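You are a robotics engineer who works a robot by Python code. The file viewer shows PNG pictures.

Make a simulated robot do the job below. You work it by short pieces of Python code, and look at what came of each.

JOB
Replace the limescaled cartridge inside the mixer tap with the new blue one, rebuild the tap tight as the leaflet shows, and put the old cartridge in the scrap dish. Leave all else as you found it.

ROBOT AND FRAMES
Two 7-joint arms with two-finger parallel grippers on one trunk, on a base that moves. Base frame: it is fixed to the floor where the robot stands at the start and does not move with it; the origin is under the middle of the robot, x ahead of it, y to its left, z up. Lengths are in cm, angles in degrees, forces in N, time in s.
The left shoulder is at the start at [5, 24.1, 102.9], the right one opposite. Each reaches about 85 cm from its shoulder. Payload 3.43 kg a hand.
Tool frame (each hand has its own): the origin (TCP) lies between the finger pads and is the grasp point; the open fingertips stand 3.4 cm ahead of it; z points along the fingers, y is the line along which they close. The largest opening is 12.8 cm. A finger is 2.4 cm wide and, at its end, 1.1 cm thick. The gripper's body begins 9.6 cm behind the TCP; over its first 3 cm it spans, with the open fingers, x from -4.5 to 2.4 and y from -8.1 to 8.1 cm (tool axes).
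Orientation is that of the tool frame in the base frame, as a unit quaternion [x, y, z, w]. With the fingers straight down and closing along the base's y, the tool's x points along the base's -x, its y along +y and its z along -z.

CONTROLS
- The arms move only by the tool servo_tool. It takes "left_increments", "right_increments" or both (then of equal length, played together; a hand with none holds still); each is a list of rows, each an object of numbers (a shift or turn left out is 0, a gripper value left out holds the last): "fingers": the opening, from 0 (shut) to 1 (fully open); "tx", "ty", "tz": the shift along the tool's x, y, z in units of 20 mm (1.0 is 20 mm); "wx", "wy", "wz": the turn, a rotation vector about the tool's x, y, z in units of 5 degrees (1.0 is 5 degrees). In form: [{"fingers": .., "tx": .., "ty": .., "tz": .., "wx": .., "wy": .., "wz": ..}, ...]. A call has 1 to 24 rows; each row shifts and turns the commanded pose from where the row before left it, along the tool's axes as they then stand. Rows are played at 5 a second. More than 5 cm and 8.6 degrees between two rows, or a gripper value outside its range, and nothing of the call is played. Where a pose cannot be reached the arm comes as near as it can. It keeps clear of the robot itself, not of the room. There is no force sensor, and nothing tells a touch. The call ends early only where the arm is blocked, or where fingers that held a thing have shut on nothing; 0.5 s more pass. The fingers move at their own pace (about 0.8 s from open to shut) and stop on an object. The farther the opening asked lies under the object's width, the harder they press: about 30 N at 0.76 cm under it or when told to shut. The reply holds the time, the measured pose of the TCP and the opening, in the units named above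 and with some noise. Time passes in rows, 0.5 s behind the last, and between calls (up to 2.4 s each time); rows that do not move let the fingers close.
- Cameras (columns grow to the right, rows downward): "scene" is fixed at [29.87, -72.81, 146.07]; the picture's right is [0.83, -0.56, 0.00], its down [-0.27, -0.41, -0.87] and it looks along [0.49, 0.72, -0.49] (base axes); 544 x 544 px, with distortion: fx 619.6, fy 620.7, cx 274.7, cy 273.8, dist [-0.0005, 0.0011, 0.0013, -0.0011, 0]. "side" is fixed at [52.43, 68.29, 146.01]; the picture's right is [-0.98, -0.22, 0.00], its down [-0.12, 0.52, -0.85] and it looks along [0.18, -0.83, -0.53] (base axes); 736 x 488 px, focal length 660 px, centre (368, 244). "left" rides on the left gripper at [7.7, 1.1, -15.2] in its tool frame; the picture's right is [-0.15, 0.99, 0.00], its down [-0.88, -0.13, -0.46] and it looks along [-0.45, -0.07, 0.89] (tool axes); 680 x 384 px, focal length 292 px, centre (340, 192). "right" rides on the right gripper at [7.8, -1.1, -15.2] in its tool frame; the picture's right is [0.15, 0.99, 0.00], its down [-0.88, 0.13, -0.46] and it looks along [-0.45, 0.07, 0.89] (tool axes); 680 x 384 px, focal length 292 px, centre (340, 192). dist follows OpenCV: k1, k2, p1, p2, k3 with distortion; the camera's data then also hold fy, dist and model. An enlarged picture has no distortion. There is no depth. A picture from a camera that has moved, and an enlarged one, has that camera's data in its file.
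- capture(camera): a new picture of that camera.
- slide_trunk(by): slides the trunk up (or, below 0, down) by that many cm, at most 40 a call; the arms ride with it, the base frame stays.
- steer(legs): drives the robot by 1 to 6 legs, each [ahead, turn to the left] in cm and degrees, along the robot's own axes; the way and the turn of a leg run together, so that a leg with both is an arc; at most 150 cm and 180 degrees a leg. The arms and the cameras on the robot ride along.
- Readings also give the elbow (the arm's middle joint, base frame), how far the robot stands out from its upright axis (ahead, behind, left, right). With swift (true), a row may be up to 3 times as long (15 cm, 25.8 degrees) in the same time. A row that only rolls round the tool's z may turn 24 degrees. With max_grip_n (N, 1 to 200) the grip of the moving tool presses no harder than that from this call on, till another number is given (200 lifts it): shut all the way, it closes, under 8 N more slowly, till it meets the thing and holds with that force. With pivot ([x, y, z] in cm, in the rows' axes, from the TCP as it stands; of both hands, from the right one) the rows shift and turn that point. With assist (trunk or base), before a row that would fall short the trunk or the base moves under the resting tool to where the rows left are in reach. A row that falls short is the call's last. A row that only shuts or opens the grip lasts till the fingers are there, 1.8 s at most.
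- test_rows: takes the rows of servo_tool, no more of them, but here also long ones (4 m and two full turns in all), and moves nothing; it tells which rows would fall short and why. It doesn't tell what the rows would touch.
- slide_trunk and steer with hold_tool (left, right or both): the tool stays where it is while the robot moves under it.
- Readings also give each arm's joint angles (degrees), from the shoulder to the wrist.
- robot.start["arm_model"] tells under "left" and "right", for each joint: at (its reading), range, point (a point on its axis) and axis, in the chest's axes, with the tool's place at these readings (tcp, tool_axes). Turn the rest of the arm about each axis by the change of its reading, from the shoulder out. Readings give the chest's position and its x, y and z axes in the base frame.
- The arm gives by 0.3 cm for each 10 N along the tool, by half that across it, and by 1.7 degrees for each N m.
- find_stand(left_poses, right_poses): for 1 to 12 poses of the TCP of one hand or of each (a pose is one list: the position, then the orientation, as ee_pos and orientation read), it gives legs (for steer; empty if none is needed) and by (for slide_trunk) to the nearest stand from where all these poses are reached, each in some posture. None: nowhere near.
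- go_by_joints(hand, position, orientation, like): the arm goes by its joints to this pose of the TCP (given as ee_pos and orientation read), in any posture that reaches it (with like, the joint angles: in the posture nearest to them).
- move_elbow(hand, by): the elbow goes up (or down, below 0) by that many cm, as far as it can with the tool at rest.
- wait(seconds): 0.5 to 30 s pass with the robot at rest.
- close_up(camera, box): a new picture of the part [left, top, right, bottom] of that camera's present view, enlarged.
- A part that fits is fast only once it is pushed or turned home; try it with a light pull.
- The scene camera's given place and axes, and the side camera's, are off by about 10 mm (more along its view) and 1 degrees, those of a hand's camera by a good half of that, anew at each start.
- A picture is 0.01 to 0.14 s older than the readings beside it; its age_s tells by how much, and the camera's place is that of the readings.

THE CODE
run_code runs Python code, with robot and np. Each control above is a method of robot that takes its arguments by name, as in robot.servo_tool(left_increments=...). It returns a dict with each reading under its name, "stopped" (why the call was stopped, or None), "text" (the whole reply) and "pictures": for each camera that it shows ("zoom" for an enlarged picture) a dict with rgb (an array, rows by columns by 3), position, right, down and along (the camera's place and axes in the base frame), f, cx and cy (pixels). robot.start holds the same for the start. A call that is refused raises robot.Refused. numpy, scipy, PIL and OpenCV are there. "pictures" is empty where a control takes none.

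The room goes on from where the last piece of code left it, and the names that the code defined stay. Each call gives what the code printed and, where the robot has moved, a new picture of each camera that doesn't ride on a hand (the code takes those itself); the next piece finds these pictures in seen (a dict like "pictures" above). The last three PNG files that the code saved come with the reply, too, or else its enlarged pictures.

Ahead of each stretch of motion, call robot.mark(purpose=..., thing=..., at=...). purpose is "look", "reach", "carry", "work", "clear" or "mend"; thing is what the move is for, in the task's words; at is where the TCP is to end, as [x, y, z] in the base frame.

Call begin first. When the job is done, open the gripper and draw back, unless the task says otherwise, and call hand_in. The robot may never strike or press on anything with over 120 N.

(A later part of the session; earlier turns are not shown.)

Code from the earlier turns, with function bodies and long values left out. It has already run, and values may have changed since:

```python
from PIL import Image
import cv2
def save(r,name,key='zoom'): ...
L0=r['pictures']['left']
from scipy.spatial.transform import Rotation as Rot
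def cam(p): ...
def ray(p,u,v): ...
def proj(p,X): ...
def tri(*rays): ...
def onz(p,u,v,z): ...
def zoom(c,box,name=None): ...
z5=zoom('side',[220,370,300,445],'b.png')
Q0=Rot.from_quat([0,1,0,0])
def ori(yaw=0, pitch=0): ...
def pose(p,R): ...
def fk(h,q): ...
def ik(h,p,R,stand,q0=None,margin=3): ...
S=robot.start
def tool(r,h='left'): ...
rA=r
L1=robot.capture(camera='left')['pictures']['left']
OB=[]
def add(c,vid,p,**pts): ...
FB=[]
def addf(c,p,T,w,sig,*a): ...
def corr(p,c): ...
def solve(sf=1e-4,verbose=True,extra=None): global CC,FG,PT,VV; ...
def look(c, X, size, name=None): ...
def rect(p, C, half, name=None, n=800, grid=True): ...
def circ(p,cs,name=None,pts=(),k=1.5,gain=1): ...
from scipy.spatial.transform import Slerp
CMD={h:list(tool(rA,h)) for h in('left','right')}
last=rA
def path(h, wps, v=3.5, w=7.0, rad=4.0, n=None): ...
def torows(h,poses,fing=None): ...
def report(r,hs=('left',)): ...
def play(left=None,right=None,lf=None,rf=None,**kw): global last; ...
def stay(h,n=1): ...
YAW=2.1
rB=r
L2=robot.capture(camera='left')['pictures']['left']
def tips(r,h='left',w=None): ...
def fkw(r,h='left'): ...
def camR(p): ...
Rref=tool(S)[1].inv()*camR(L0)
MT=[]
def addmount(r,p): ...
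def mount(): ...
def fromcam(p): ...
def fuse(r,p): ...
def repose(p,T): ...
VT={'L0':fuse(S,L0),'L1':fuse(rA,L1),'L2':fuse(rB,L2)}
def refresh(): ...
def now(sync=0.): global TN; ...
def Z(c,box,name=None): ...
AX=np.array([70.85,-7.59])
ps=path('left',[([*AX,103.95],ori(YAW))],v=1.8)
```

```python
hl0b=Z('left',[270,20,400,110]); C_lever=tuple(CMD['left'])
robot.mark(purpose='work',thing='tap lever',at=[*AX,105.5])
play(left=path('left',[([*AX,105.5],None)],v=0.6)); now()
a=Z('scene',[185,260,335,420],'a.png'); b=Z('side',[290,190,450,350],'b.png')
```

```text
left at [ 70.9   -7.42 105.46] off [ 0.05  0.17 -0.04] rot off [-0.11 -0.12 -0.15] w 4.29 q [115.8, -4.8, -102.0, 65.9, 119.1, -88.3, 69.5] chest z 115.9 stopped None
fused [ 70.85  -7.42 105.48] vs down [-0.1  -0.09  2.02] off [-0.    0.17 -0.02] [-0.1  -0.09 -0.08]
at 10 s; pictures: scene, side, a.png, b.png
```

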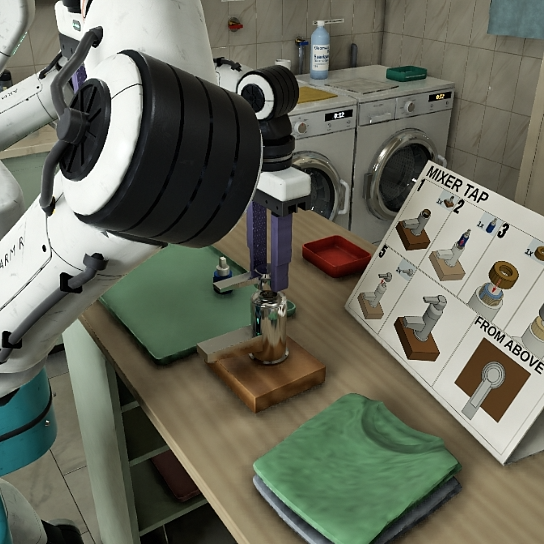

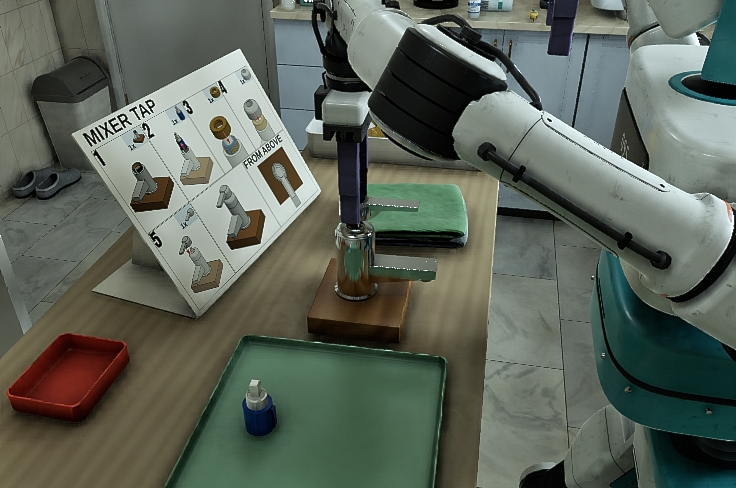

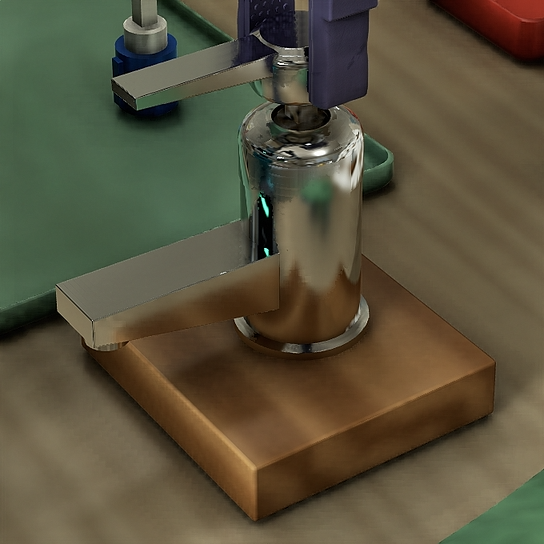

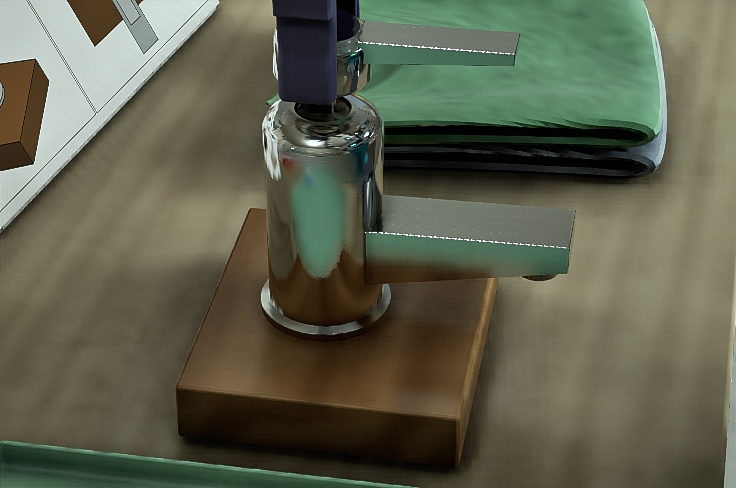

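```python
LV=np.array([68.6,33.65])
robot.mark(purpose='carry',thing='tap lever',at=[*LV,90.1])
play(left=path('left',[([*AX,109.5],None),([69.5,18,106],None),([*LV,98],None),([*LV,91.2],None)],rad=3)); now(); rC=last; VT['L3']=TN
L3=robot.capture(camera='left')['pictures']['left']; Image.fromarray(L3['rgb']).save('a.png')
w1=zoom('left',[270,20,400,110],'b.png'); c=look('side',[*AX,99],9,'c.png')
for n in ['g1','g2','g3','g4','g1b']: print(n,proj(corr(repose(w1,TN),CC['left']),PT[n]))
```

```text
left at [68.72 33.7  91.12] off [ 0.12  0.05 -0.08] rot off [-0.23 -0.   -0.15] w 4.29 q [109.8, 63.1, -117.1, 105.4, 96.3, -78.6, 41.6] chest z 115.87 stopped None
fused [68.77 33.72 91.11] vs down [-0.22 -0.    2.04] off [ 0.17  0.07 -0.09] [-0.22 -0.01 -0.06]
g1 [175.89 -83.83]
g2 [210.42  78.97]
g3 [275.45  66.67]
g4 [250.34 -93.69]
g1b [196.3  -62.42]
at 14 s; pictures: scene, side, a.png, b.png, c.png
```

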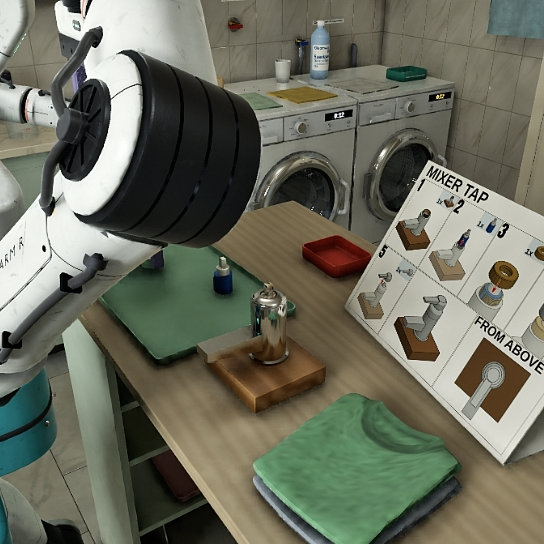

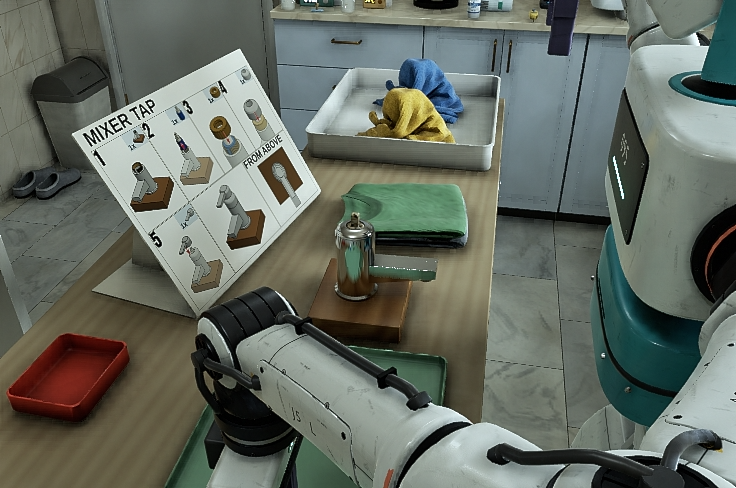

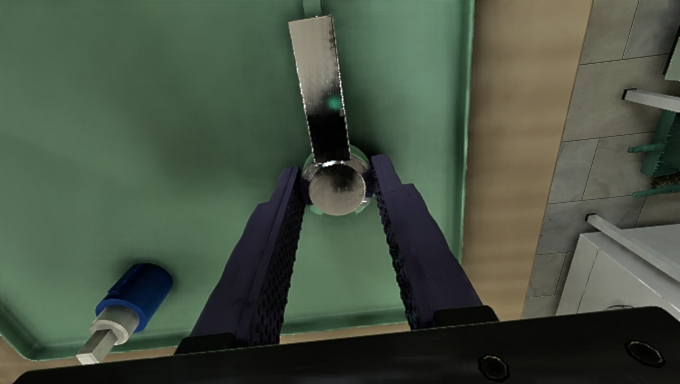

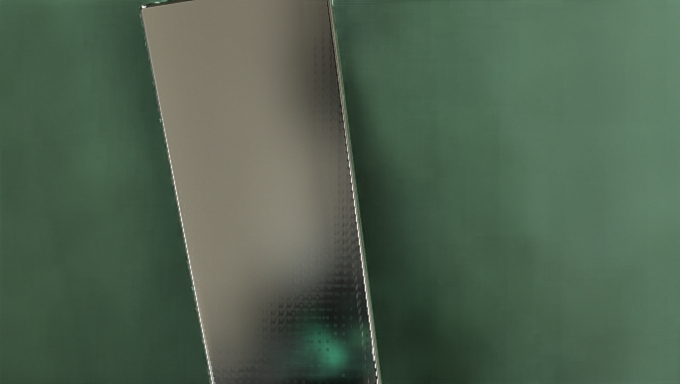

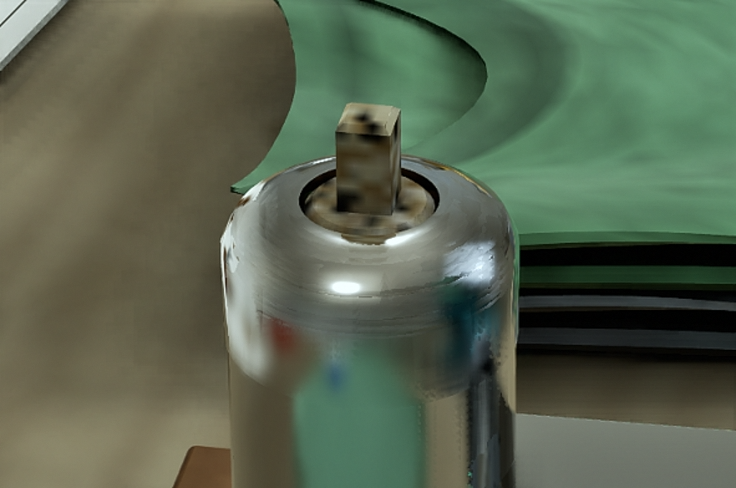

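```python
w2=zoom('left',[65,255,185,375]); NC=PT['stem'][:2].copy()
cs=[(*NC,91.55,1.0),(*NC,91.4,1.15),(*NC,90.1,1.15),(*NC,90.1,1.65),(*NC,86.4,1.65)]
i1=circ(corr(repose(w2,TN),CC['left']),cs,None,[PT['stem']],gain=1.4); i2=circ(corr(z5,CC['side']),cs,'b.png',[PT['stem']])
i3=cv2.resize(np.hstack([hl0b['rgb'],w1['rgb']]),(1020,288))
Image.fromarray(np.vstack([i1,i3])).save('a.png')
c2=look('scene',[*AX,98.5],9)
circ(c2,[(*AX,100.1,1.25),(*AX,98.8,2.7),(*AX,97.3,2.7),(*AX,96,2.7)],'c.png',[[*AX,101.7]]);
```

```text
at 14 s; pictures: b.png, a.png, c.png
```

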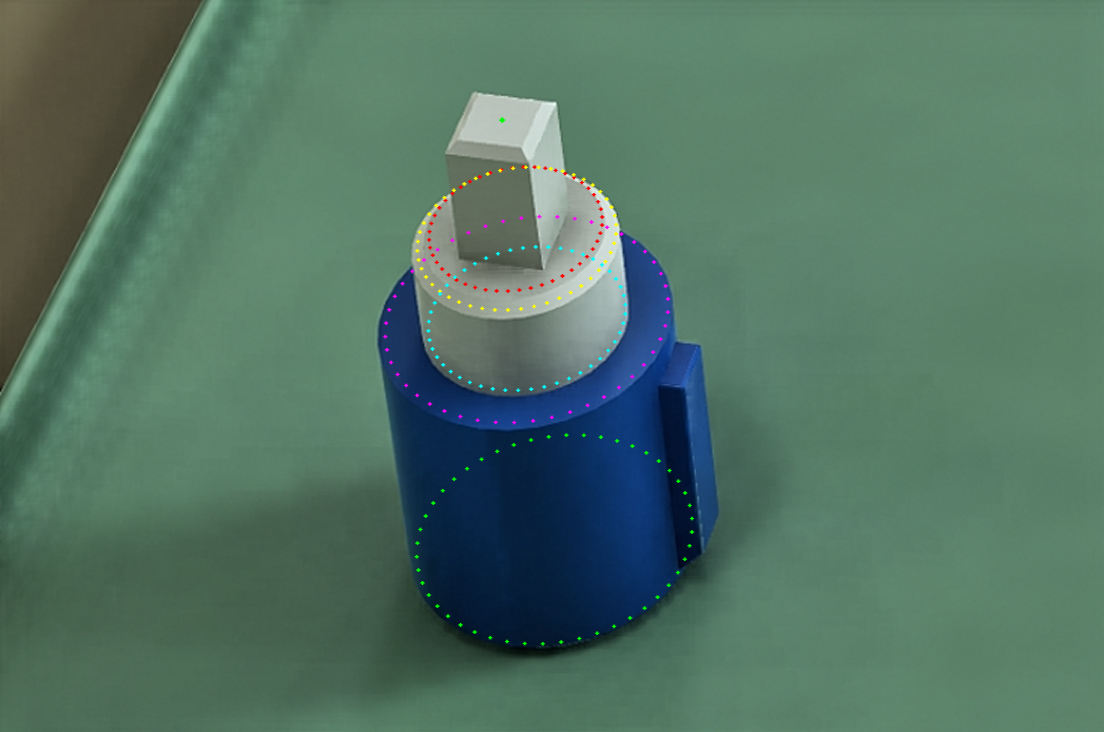

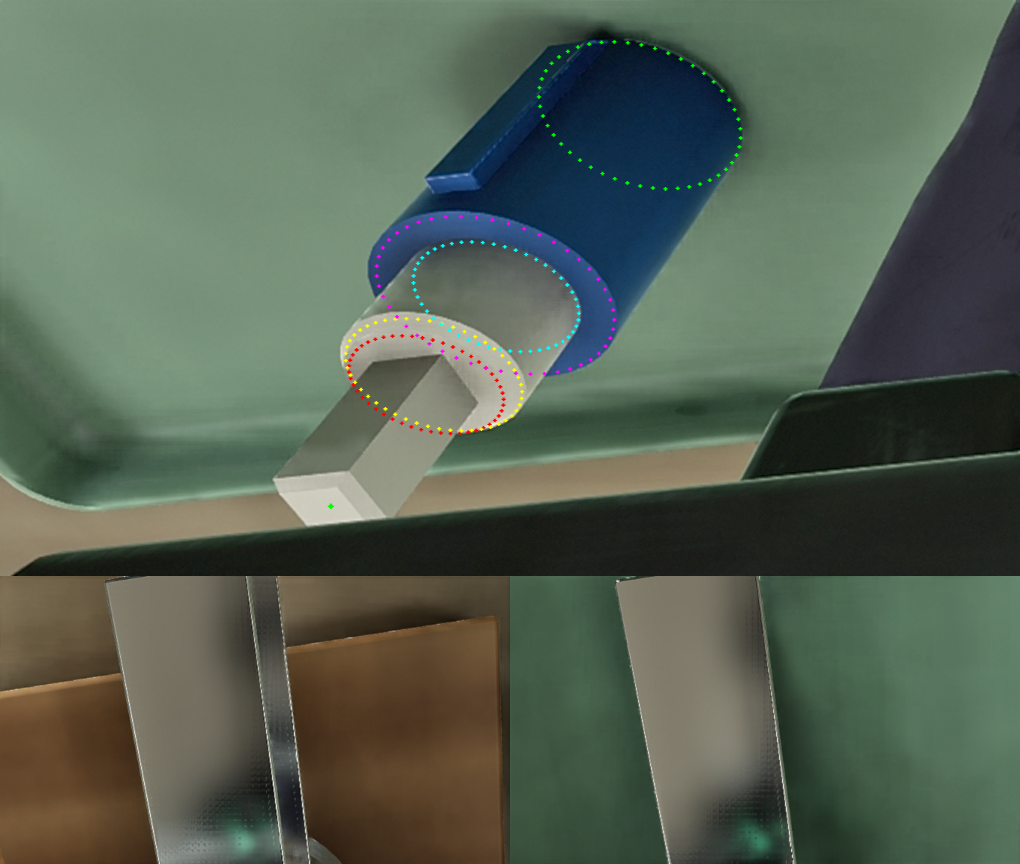

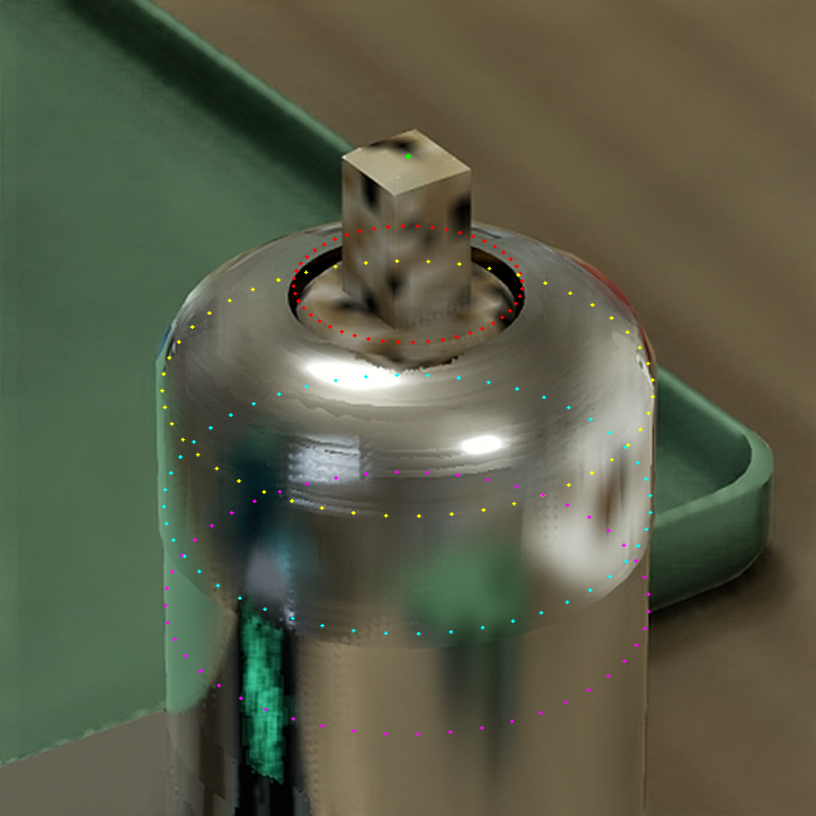

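```python
zoom('scene',[385,285,465,365],'a.png'); zoom('side',[235,92,285,146],'b.png'); zoom('scene',[462,255,532,325],'c.png');
```

```text
at 14 s; pictures: a.png, b.png, c.png
```

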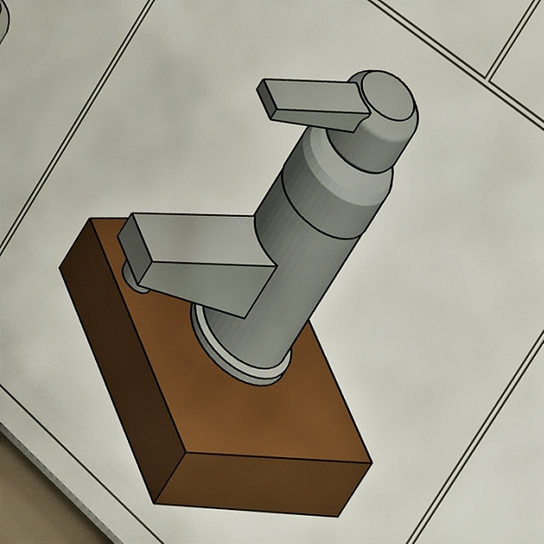

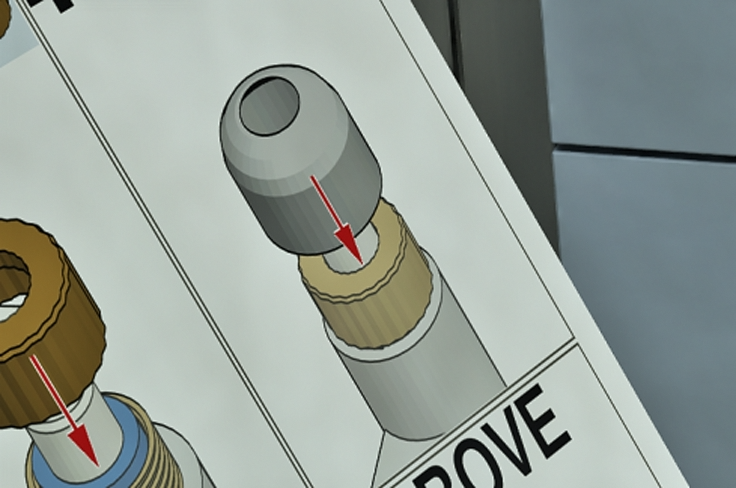

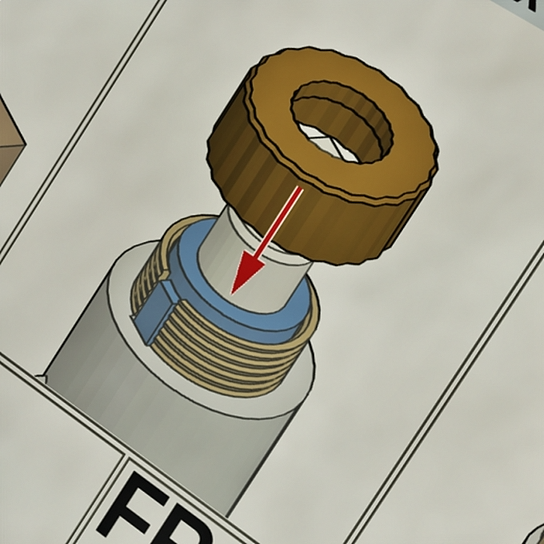

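```python
print(onz(corr(repose(L3,TN),CC['left']),462,180,87.5))
play(left=path('left',[([*LV,90.15],None)],v=0.6)); T_lvset=now(); C_lvset=tuple(CMD['left'])
robot.mark(purpose='clear',thing='tap lever',at=[*LV,97])
play(left=stay('left'),lf={0:6.2}); now()
hl1=Z('left',[250,0,430,230],'a.png')
```

```text
[69.8  41.64 87.5 ]
left at [68.65 33.73 90.26] off [0.05 0.08 0.11] rot off [-0.    0.11 -0.04] w 4.29 q [108.7, 62.9, -117.4, 105.3, 95.6, -77.7, 41.7] chest z 115.88 stopped None
fused [68.69 33.73 90.22] vs down [-0.05  0.14  2.06] off [0.09 0.08 0.07] [-0.05  0.14 -0.04]
left at [68.6  33.67 90.  ] off [ 0.    0.02 -0.15] rot off [-0.    0.23 -0.04] w 6.21 q [108.4, 62.8, -117.5, 105.3, 95.5, -77.5, 41.7] chest z 115.87 stopped None
fused [68.64 33.73 89.93] vs down [-0.03  0.3   2.01] off [ 0.04  0.08 -0.22] [-0.03  0.3  -0.09]
at 16 s; pictures: scene, side, a.png
```

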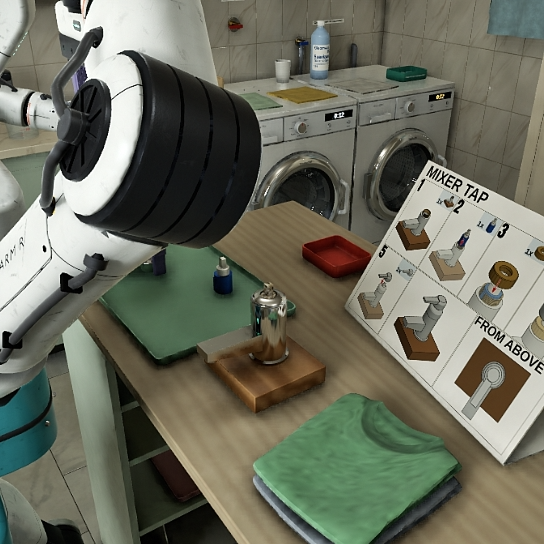

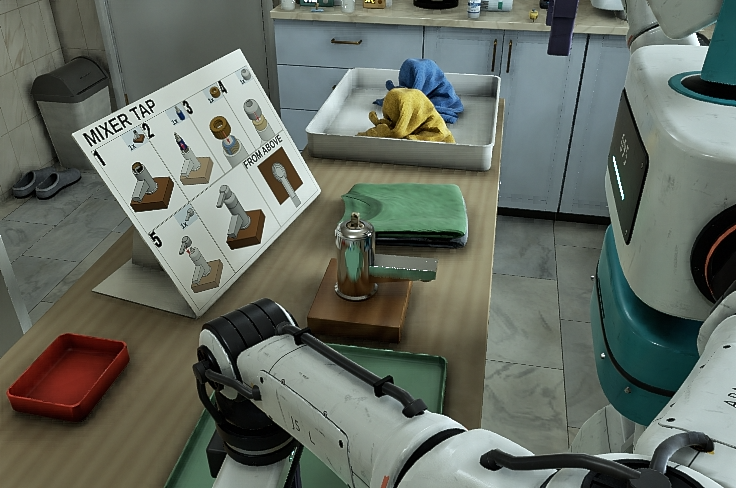

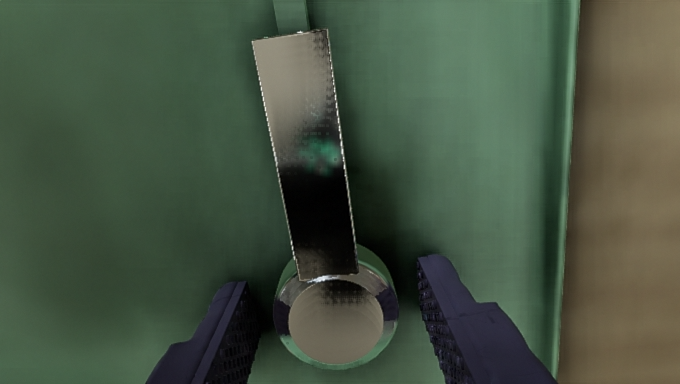

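```python
def shift(dp,dr=(0,0,0)): CMD['left']=[CMD['left'][0]+np.array(dp),Rot.from_rotvec(np.radians(dr))*CMD['left'][1]]
shift([0.04,0.1,-0.04])
robot.mark(purpose='reach',thing='chrome cover of the tap',at=[*AX,100.8])
ps=path('left',[([*CMD['left'][0][:2],98],None),([69.5,16,107],None),([*AX,108.5],ori(YAW)),([*AX,100.8],None)],rad=3)
play(left=ps+[ps[-1]]*2,lf={6:7.6,len(ps)+1:0}); T_cover=now(); C_cover=tuple(CMD['left'])
a=look('scene',[*AX,99],11,'a.png'); b=look('side',[*AX,99],9,'b.png'); hc0=Z('left',[270,120,410,230],'c.png')
```

```text
left at [ 70.84  -7.54 100.87] off [-0.01  0.05  0.07] rot off [-0.    0.11 -0.15] w 5.3 q [112.0, -4.7, -104.8, 69.1, 116.5, -83.5, 71.2] chest z 116.0 stopped None
fused [ 70.83  -7.58 100.85] vs down [0.08 0.09 1.98] off [-0.02  0.01  0.05] [ 0.07  0.09 -0.12]
at 22 s; pictures: scene, side, a.png, b.png, c.png
```

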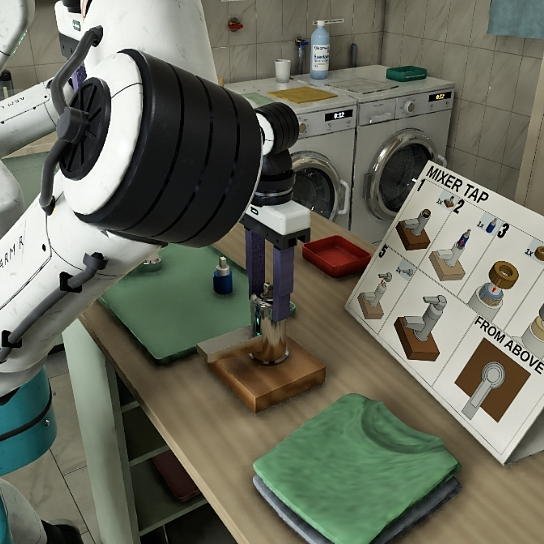

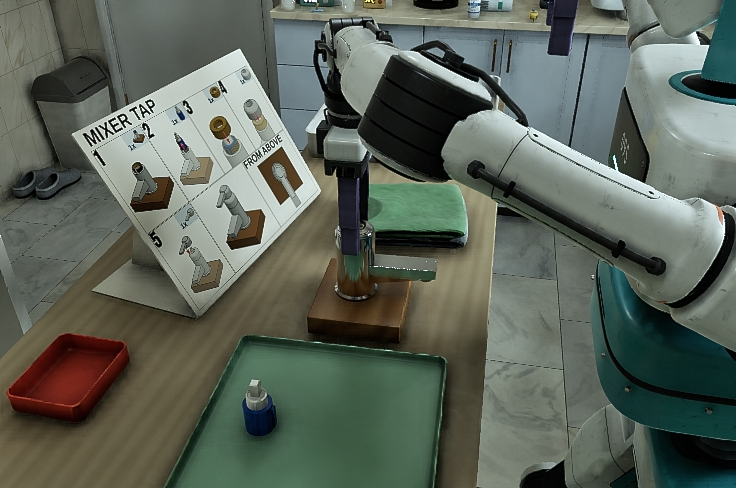

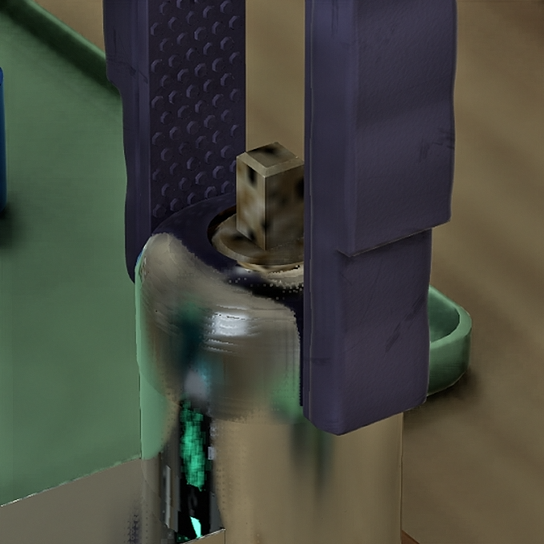

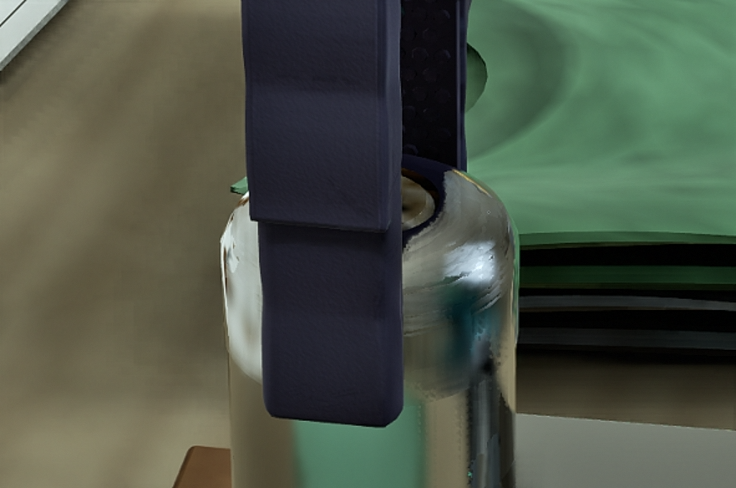

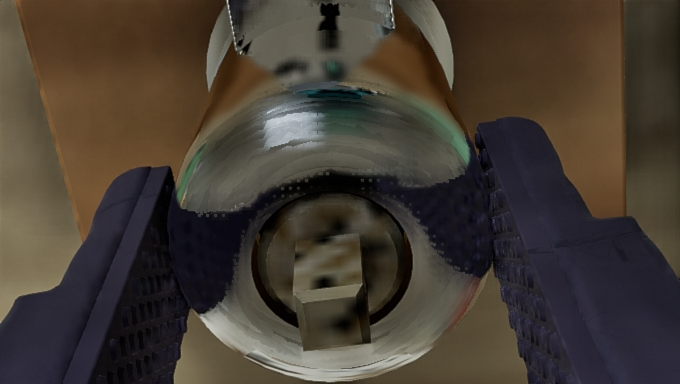

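```python
robot.mark(purpose='work',thing='chrome cover of the tap',at=[*AX,102.0])
play(left=path('left',[([*AX,102.0],None)],v=0.6)); now()
a=look('scene',[*AX,97],14,'a.png'); b=look('side',[*AX,99],9,'b.png'); hc1=Z('left',[270,120,410,230],'c.png')
```

```text
left at [ 70.81  -7.6  102.05] off [-0.04 -0.01  0.05] rot off [-0.    0.11 -0.15] w 5.42 q [112.8, -4.8, -103.8, 68.1, 117.0, -85.0, 70.8] chest z 116.01 stopped None
fused [ 70.82  -7.63 102.11] vs down [0.06 0.08 2.  ] off [-0.03 -0.04  0.11] [ 0.06  0.09 -0.1 ]
at 23 s; pictures: scene, side, a.png, b.png, c.png
```

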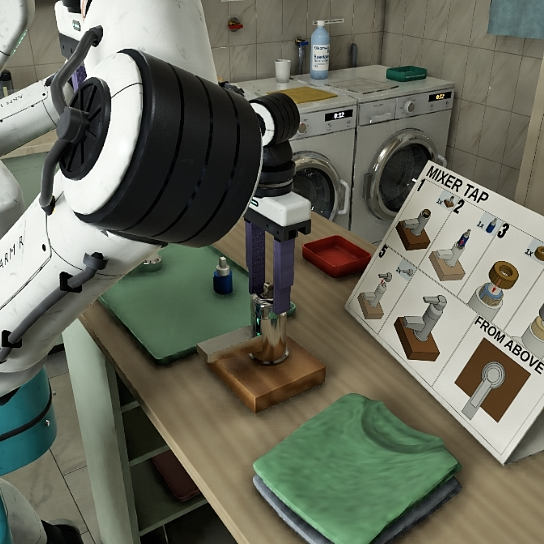

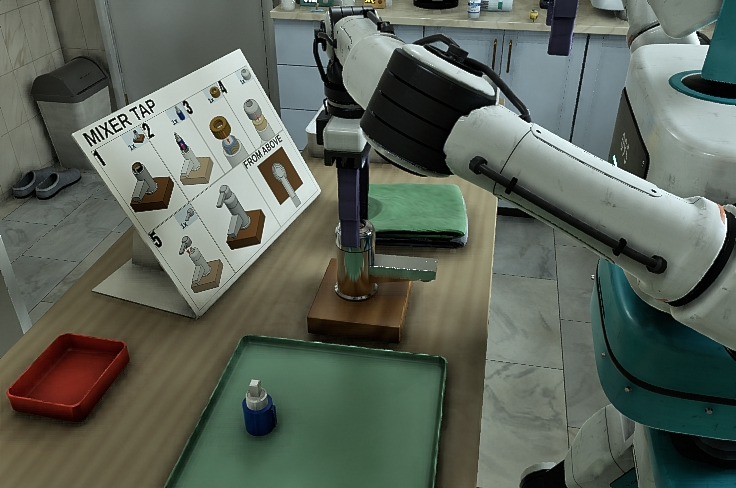

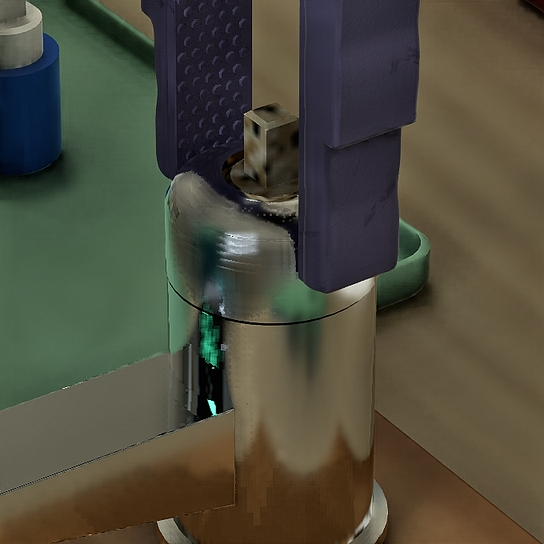

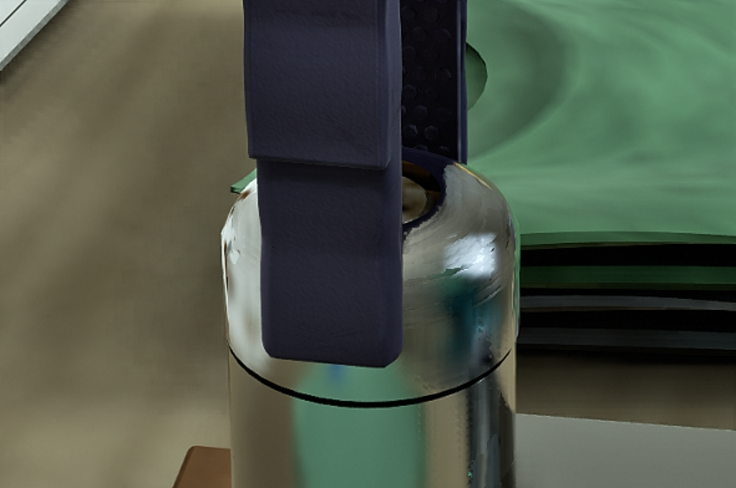

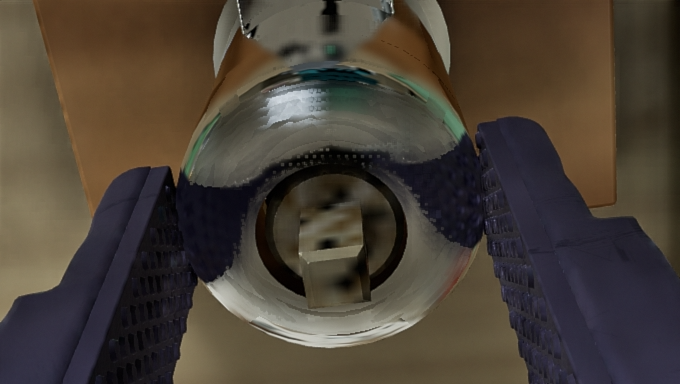

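```python
print(last['text'])
robot.mark(purpose='mend',thing='chrome cover of the tap',at=[*AX,100.7])
ps=path('left',[([*AX,100.7],None)],v=0.8)
play(left=stay('left')+ps+[ps[-1]]*3,lf={0:6.4,len(ps)+1:0}); T_cover=now(); C_cover=tuple(CMD['left'])
b0=look('side',[*AX,99],9,'a.png'); hc0=Z('left',[270,120,410,230])
robot.mark(purpose='work',thing='chrome cover of the tap',at=[*AX,101.2])
play(left=path('left',[([*AX,101.2],None)],v=0.15)); now()
b=look('side',[*AX,99],9,'b.png'); hc1=Z('left',[270,120,410,230]); Image.fromarray(np.vstack([hc0['rgb'],hc1['rgb']])).save('c.png')
```

```text
clock: 22.8
left_ee_pos: [70.81, -7.6, 102.05]
left_orientation: [-0.017, 1.0, 0.0, -0.001]
left_width: 5.42
left_joint angles: [112.8, -4.8, -103.8, 68.1, 117.0, -85.0, 70.8]
left_elbow: [58.29, 19.54, 127.59]
right_ee_pos: [47.09, -19.08, 126.88]
right_orientation: [-0.001, 1.0, 0.0, 0.0]
right_width: 12.78
right_joint angles: [152.8, 45.5, -89.1, 108.5, -29.4, 114.2, -102.3]
right_elbow: [40.76, -44.79, 136.22]
left joints allow a turn about the tool's z of: [240.0, -110.0]
trunk travel left (down, up): [-33.0, 7.1]
robot x, y, heading: [24.96, -0.22, -0.0]
stands out: [50.5, 28.0, 29.6, 50.8]
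chest position: [24.96, -0.03, 116.01]
chest axes: [[1.0, 0.0017, 0.0], [-0.0017, 1.0, 0.0], [0.0, 0.0, 1.0]]
left at [ 70.83  -7.47 100.88] off [-0.02  0.12  0.18] rot off [-0.    0.11 -0.15] w 5.32 q [111.7, -4.7, -104.3, 69.1, 116.0, -83.8, 71.4] chest z 116.0 stopped None
fused [ 70.82  -7.54 100.86] vs down [0.1  0.05 1.96] off [-0.03  0.05  0.16] [ 0.09  0.05 -0.14]
left at [ 70.84  -7.67 101.19] off [-0.01 -0.08 -0.01] rot off [ 0.11  0.23 -0.15] w 5.32 q [111.8, -4.9, -104.0, 68.4, 116.2, -84.4, 71.2] chest z 116.0 stopped None
fused [ 70.8   -7.67 101.19] vs down [0.14 0.17 2.01] off [-0.05 -0.08 -0.01] [ 0.14  0.17 -0.09]
at 27 s; pictures: scene, side, a.png, b.png, c.png
```

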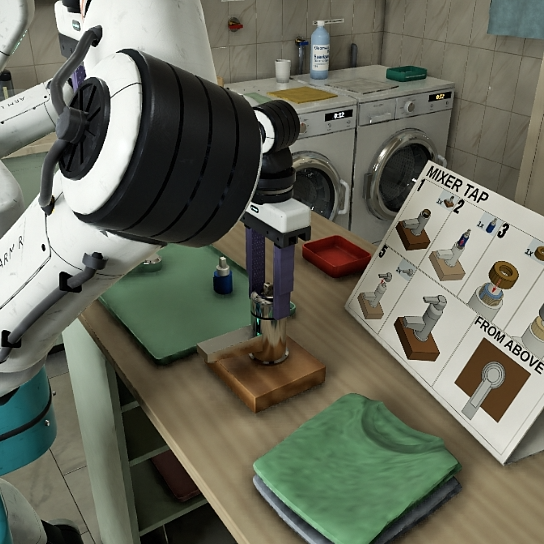

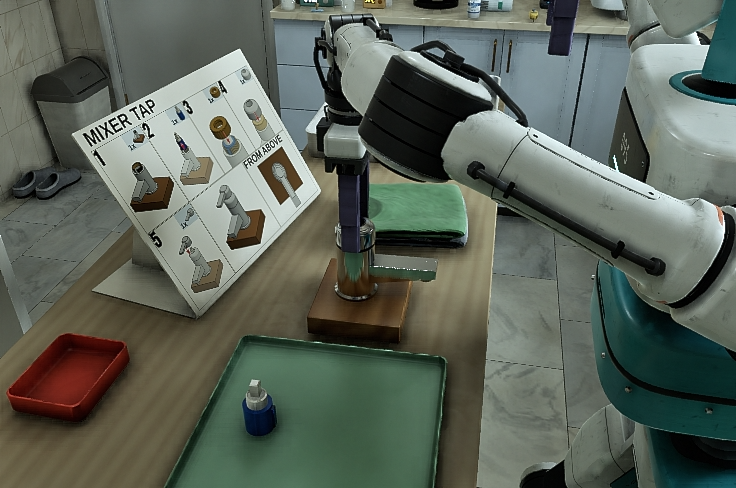

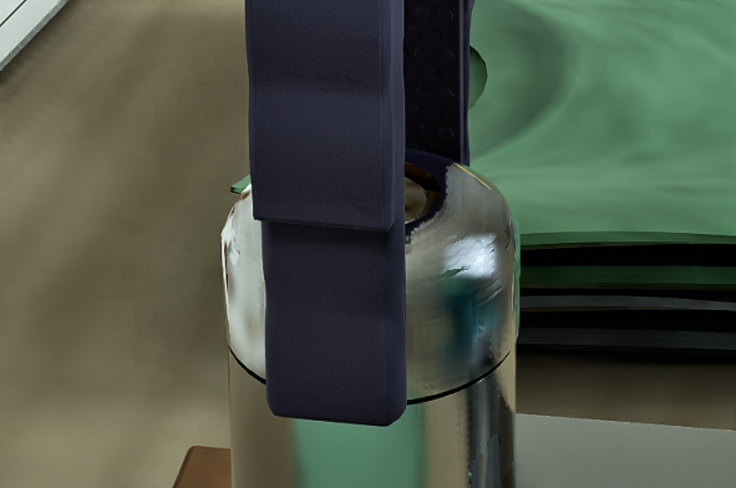

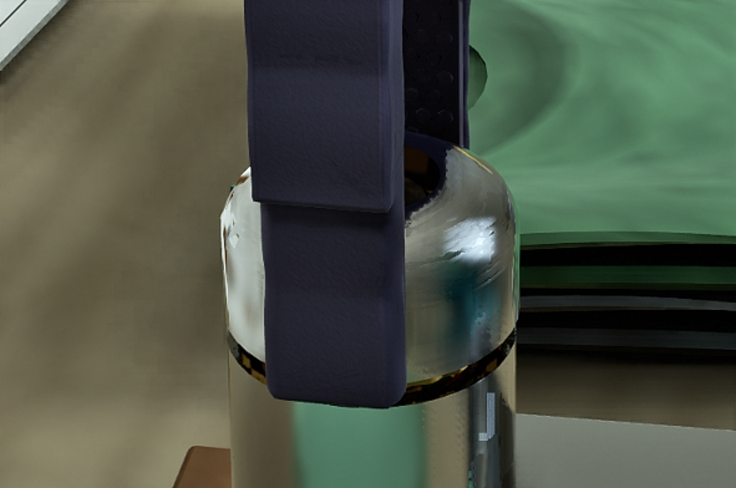

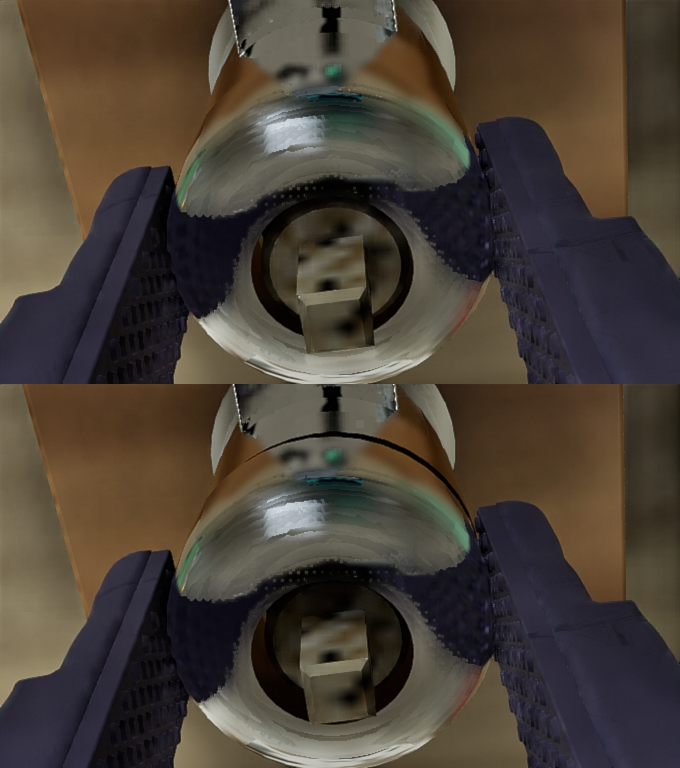

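```python
CV=np.array([66.5,22.0])
robot.mark(purpose='carry',thing='chrome cover of the tap',at=[*CV,90.1])
def chain(h,*segs):
    keep=list(CMD[h]); out=[]
    for wps,kw in segs:
        ps=path(h,wps,**kw); out+=ps; CMD[h]=list(ps[-1])
    CMD[h]=keep; return out
def flow(wps,vs,w=7.,rad=3.,h='left',acc=0.9):
    # one flowing path; vs: top speed (cm/row) for each leg
    P=[CMD[h][0]]; Rs=[CMD[h][1]]
    for p,R in wps: P.append(np.array(p,float)); Rs.append(Rs[-1] if R is None else R)
    Pp=[np.r_[p,i] for i,p in enumerate(P)]; pts=[Pp[0]]
    def line(b):
        a=pts[-1]
        for t in np.linspace(0,1,40)[1:]: pts.append(a+(b-a)*t)
    for i in range(1,len(P)-1):
        l0=np.linalg.norm(P[i]-P[i-1]); l1=np.linalg.norm(P[i+1]-P[i])
        a=Pp[i]+(Pp[i-1]-Pp[i])*min(.5,rad/max(l0,1e-6)); b=Pp[i]+(Pp[i+1]-Pp[i])*min(.5,rad/max(l1,1e-6))
        line(a)
        for t in np.linspace(0,1,25)[1:]: pts.append((1-t)**2*a+2*t*(1-t)*Pp[i]+t*t*b)
    line(Pp[-1]); pts=np.array(pts); pts[:,3]=np.clip(pts[:,3],0,len(Rs)-1); sl=Slerp(np.arange(len(Rs)),Rot.concatenate(Rs)); RR=sl(pts[:,3])
    vm=np.array(vs,float)[np.minimum(pts[:,3].astype(int),len(vs)-1)]
    ds=np.maximum(np.linalg.norm(np.diff(pts[:,:3],axis=0),axis=1),np.degrees((RR[:-1].inv()*RR[1:]).magnitude())/w*np.maximum(vm[1:],vm[:-1]))+1e-9
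    v=vm.copy(); v[0]=v[-1]=0.05
    for i in range(1,len(v)): v[i]=min(v[i],np.sqrt(v[i-1]**2+2*acc*ds[i-1]))
    for i in range(len(v)-2,-1,-1): v[i]=min(v[i],np.sqrt(v[i+1]**2+2*acc*ds[i]))
    T=np.r_[0,np.cumsum(2*ds/(v[1:]+v[:-1]))]; n=int(np.ceil(T[-1])); s=np.arange(1,n+1)/n*T[-1]
    q=np.array([np.interp(s,T,pts[:,j]) for j in range(4)]).T
    print('rows',n)
    return [(x[:3],sl(min(x[3],len(Rs)-1))) for x in q]
ps=flow([([*AX,106],None),([*AX,109],None),([67.5,12,104],None),([*CV,97],None),([*CV,91],None),([*CV,90.15],None)],[1.3,3,4.2,4.2,3,.6])
play(left=ps); T_cvset=now(); C_cvset=tuple(CMD['left'])
hc2=Z('left',[270,120,410,230],'c.png'); a=look('scene',[*AX,98.5],9,'a.png'); b=look('side',[*AX,98.5],9,'b.png')
```

```text
rows 20
left at [66.67 21.9  90.13] off [ 0.17 -0.1  -0.02] rot off [-0.11 -0.   -0.04] w 5.32 q [108.8, 48.4, -117.2, 113.3, 96.7, -73.4, 62.8] chest z 116.0 stopped None
fused [66.6  21.91 90.2 ] vs down [-0.09  0.07  1.97] off [ 0.1  -0.09  0.05] [-0.09  0.06 -0.13]
at 32 s; pictures: scene, side, c.png, a.png, b.png
```

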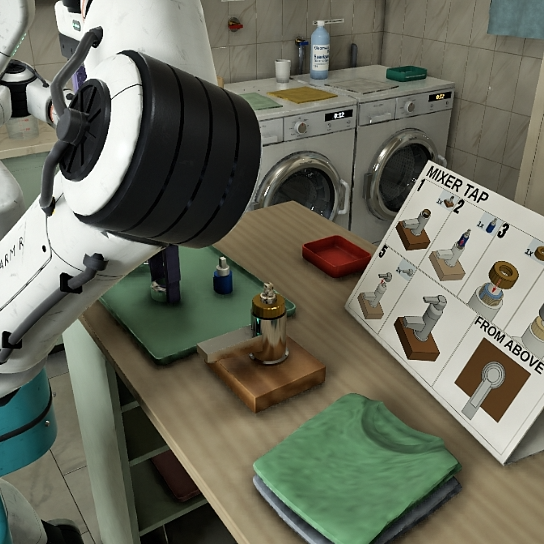

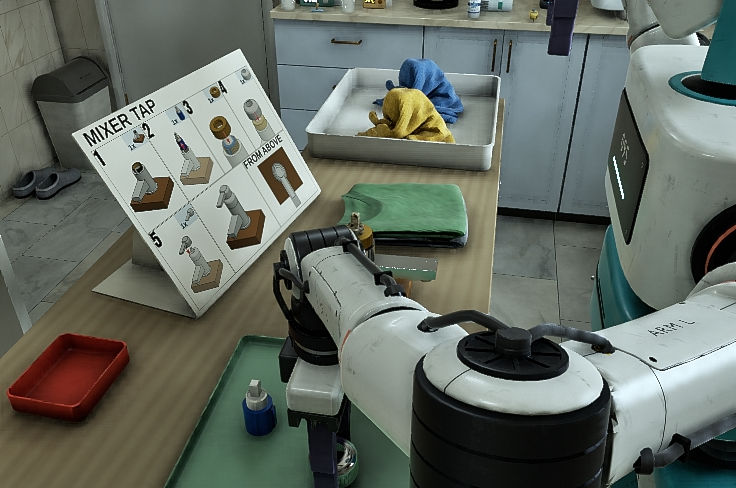

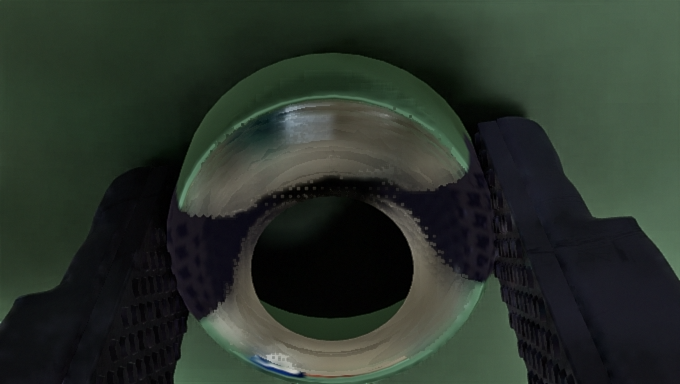

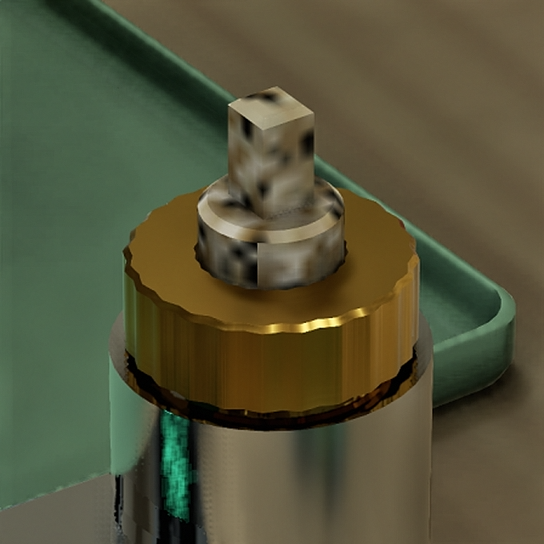

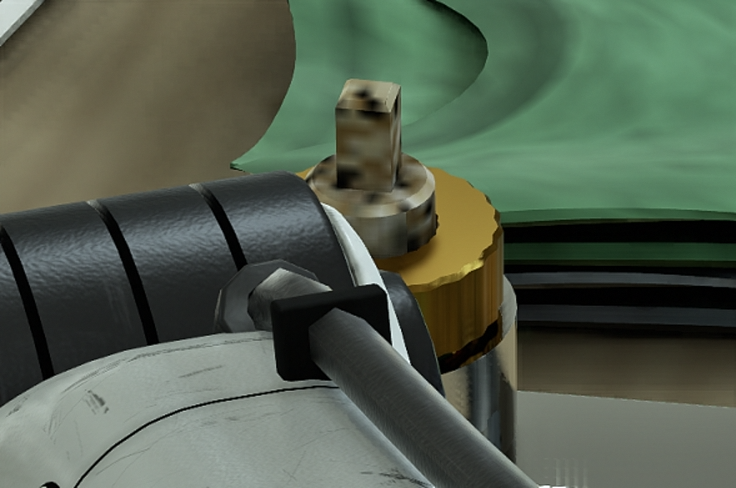

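```python
nut0_scene=a; nut0_side=b
cs=[(*AX,99.0,2.4),(*AX,97.3,2.45),(*AX,97.15,2.68),(*AX,99.0,1.25),(*AX,99.75,1.2)]
circ(a,cs,'a.png',[[*AX,101.7]],k=1.8); circ(b,cs,'b.png',[[*AX,101.7]])
c=look('scene',[*CV,88],10); circ(c,[(66.6,21.9,86.4,2.72)],'c.png');
```

```text
at 32 s; pictures: a.png, b.png, c.png
```

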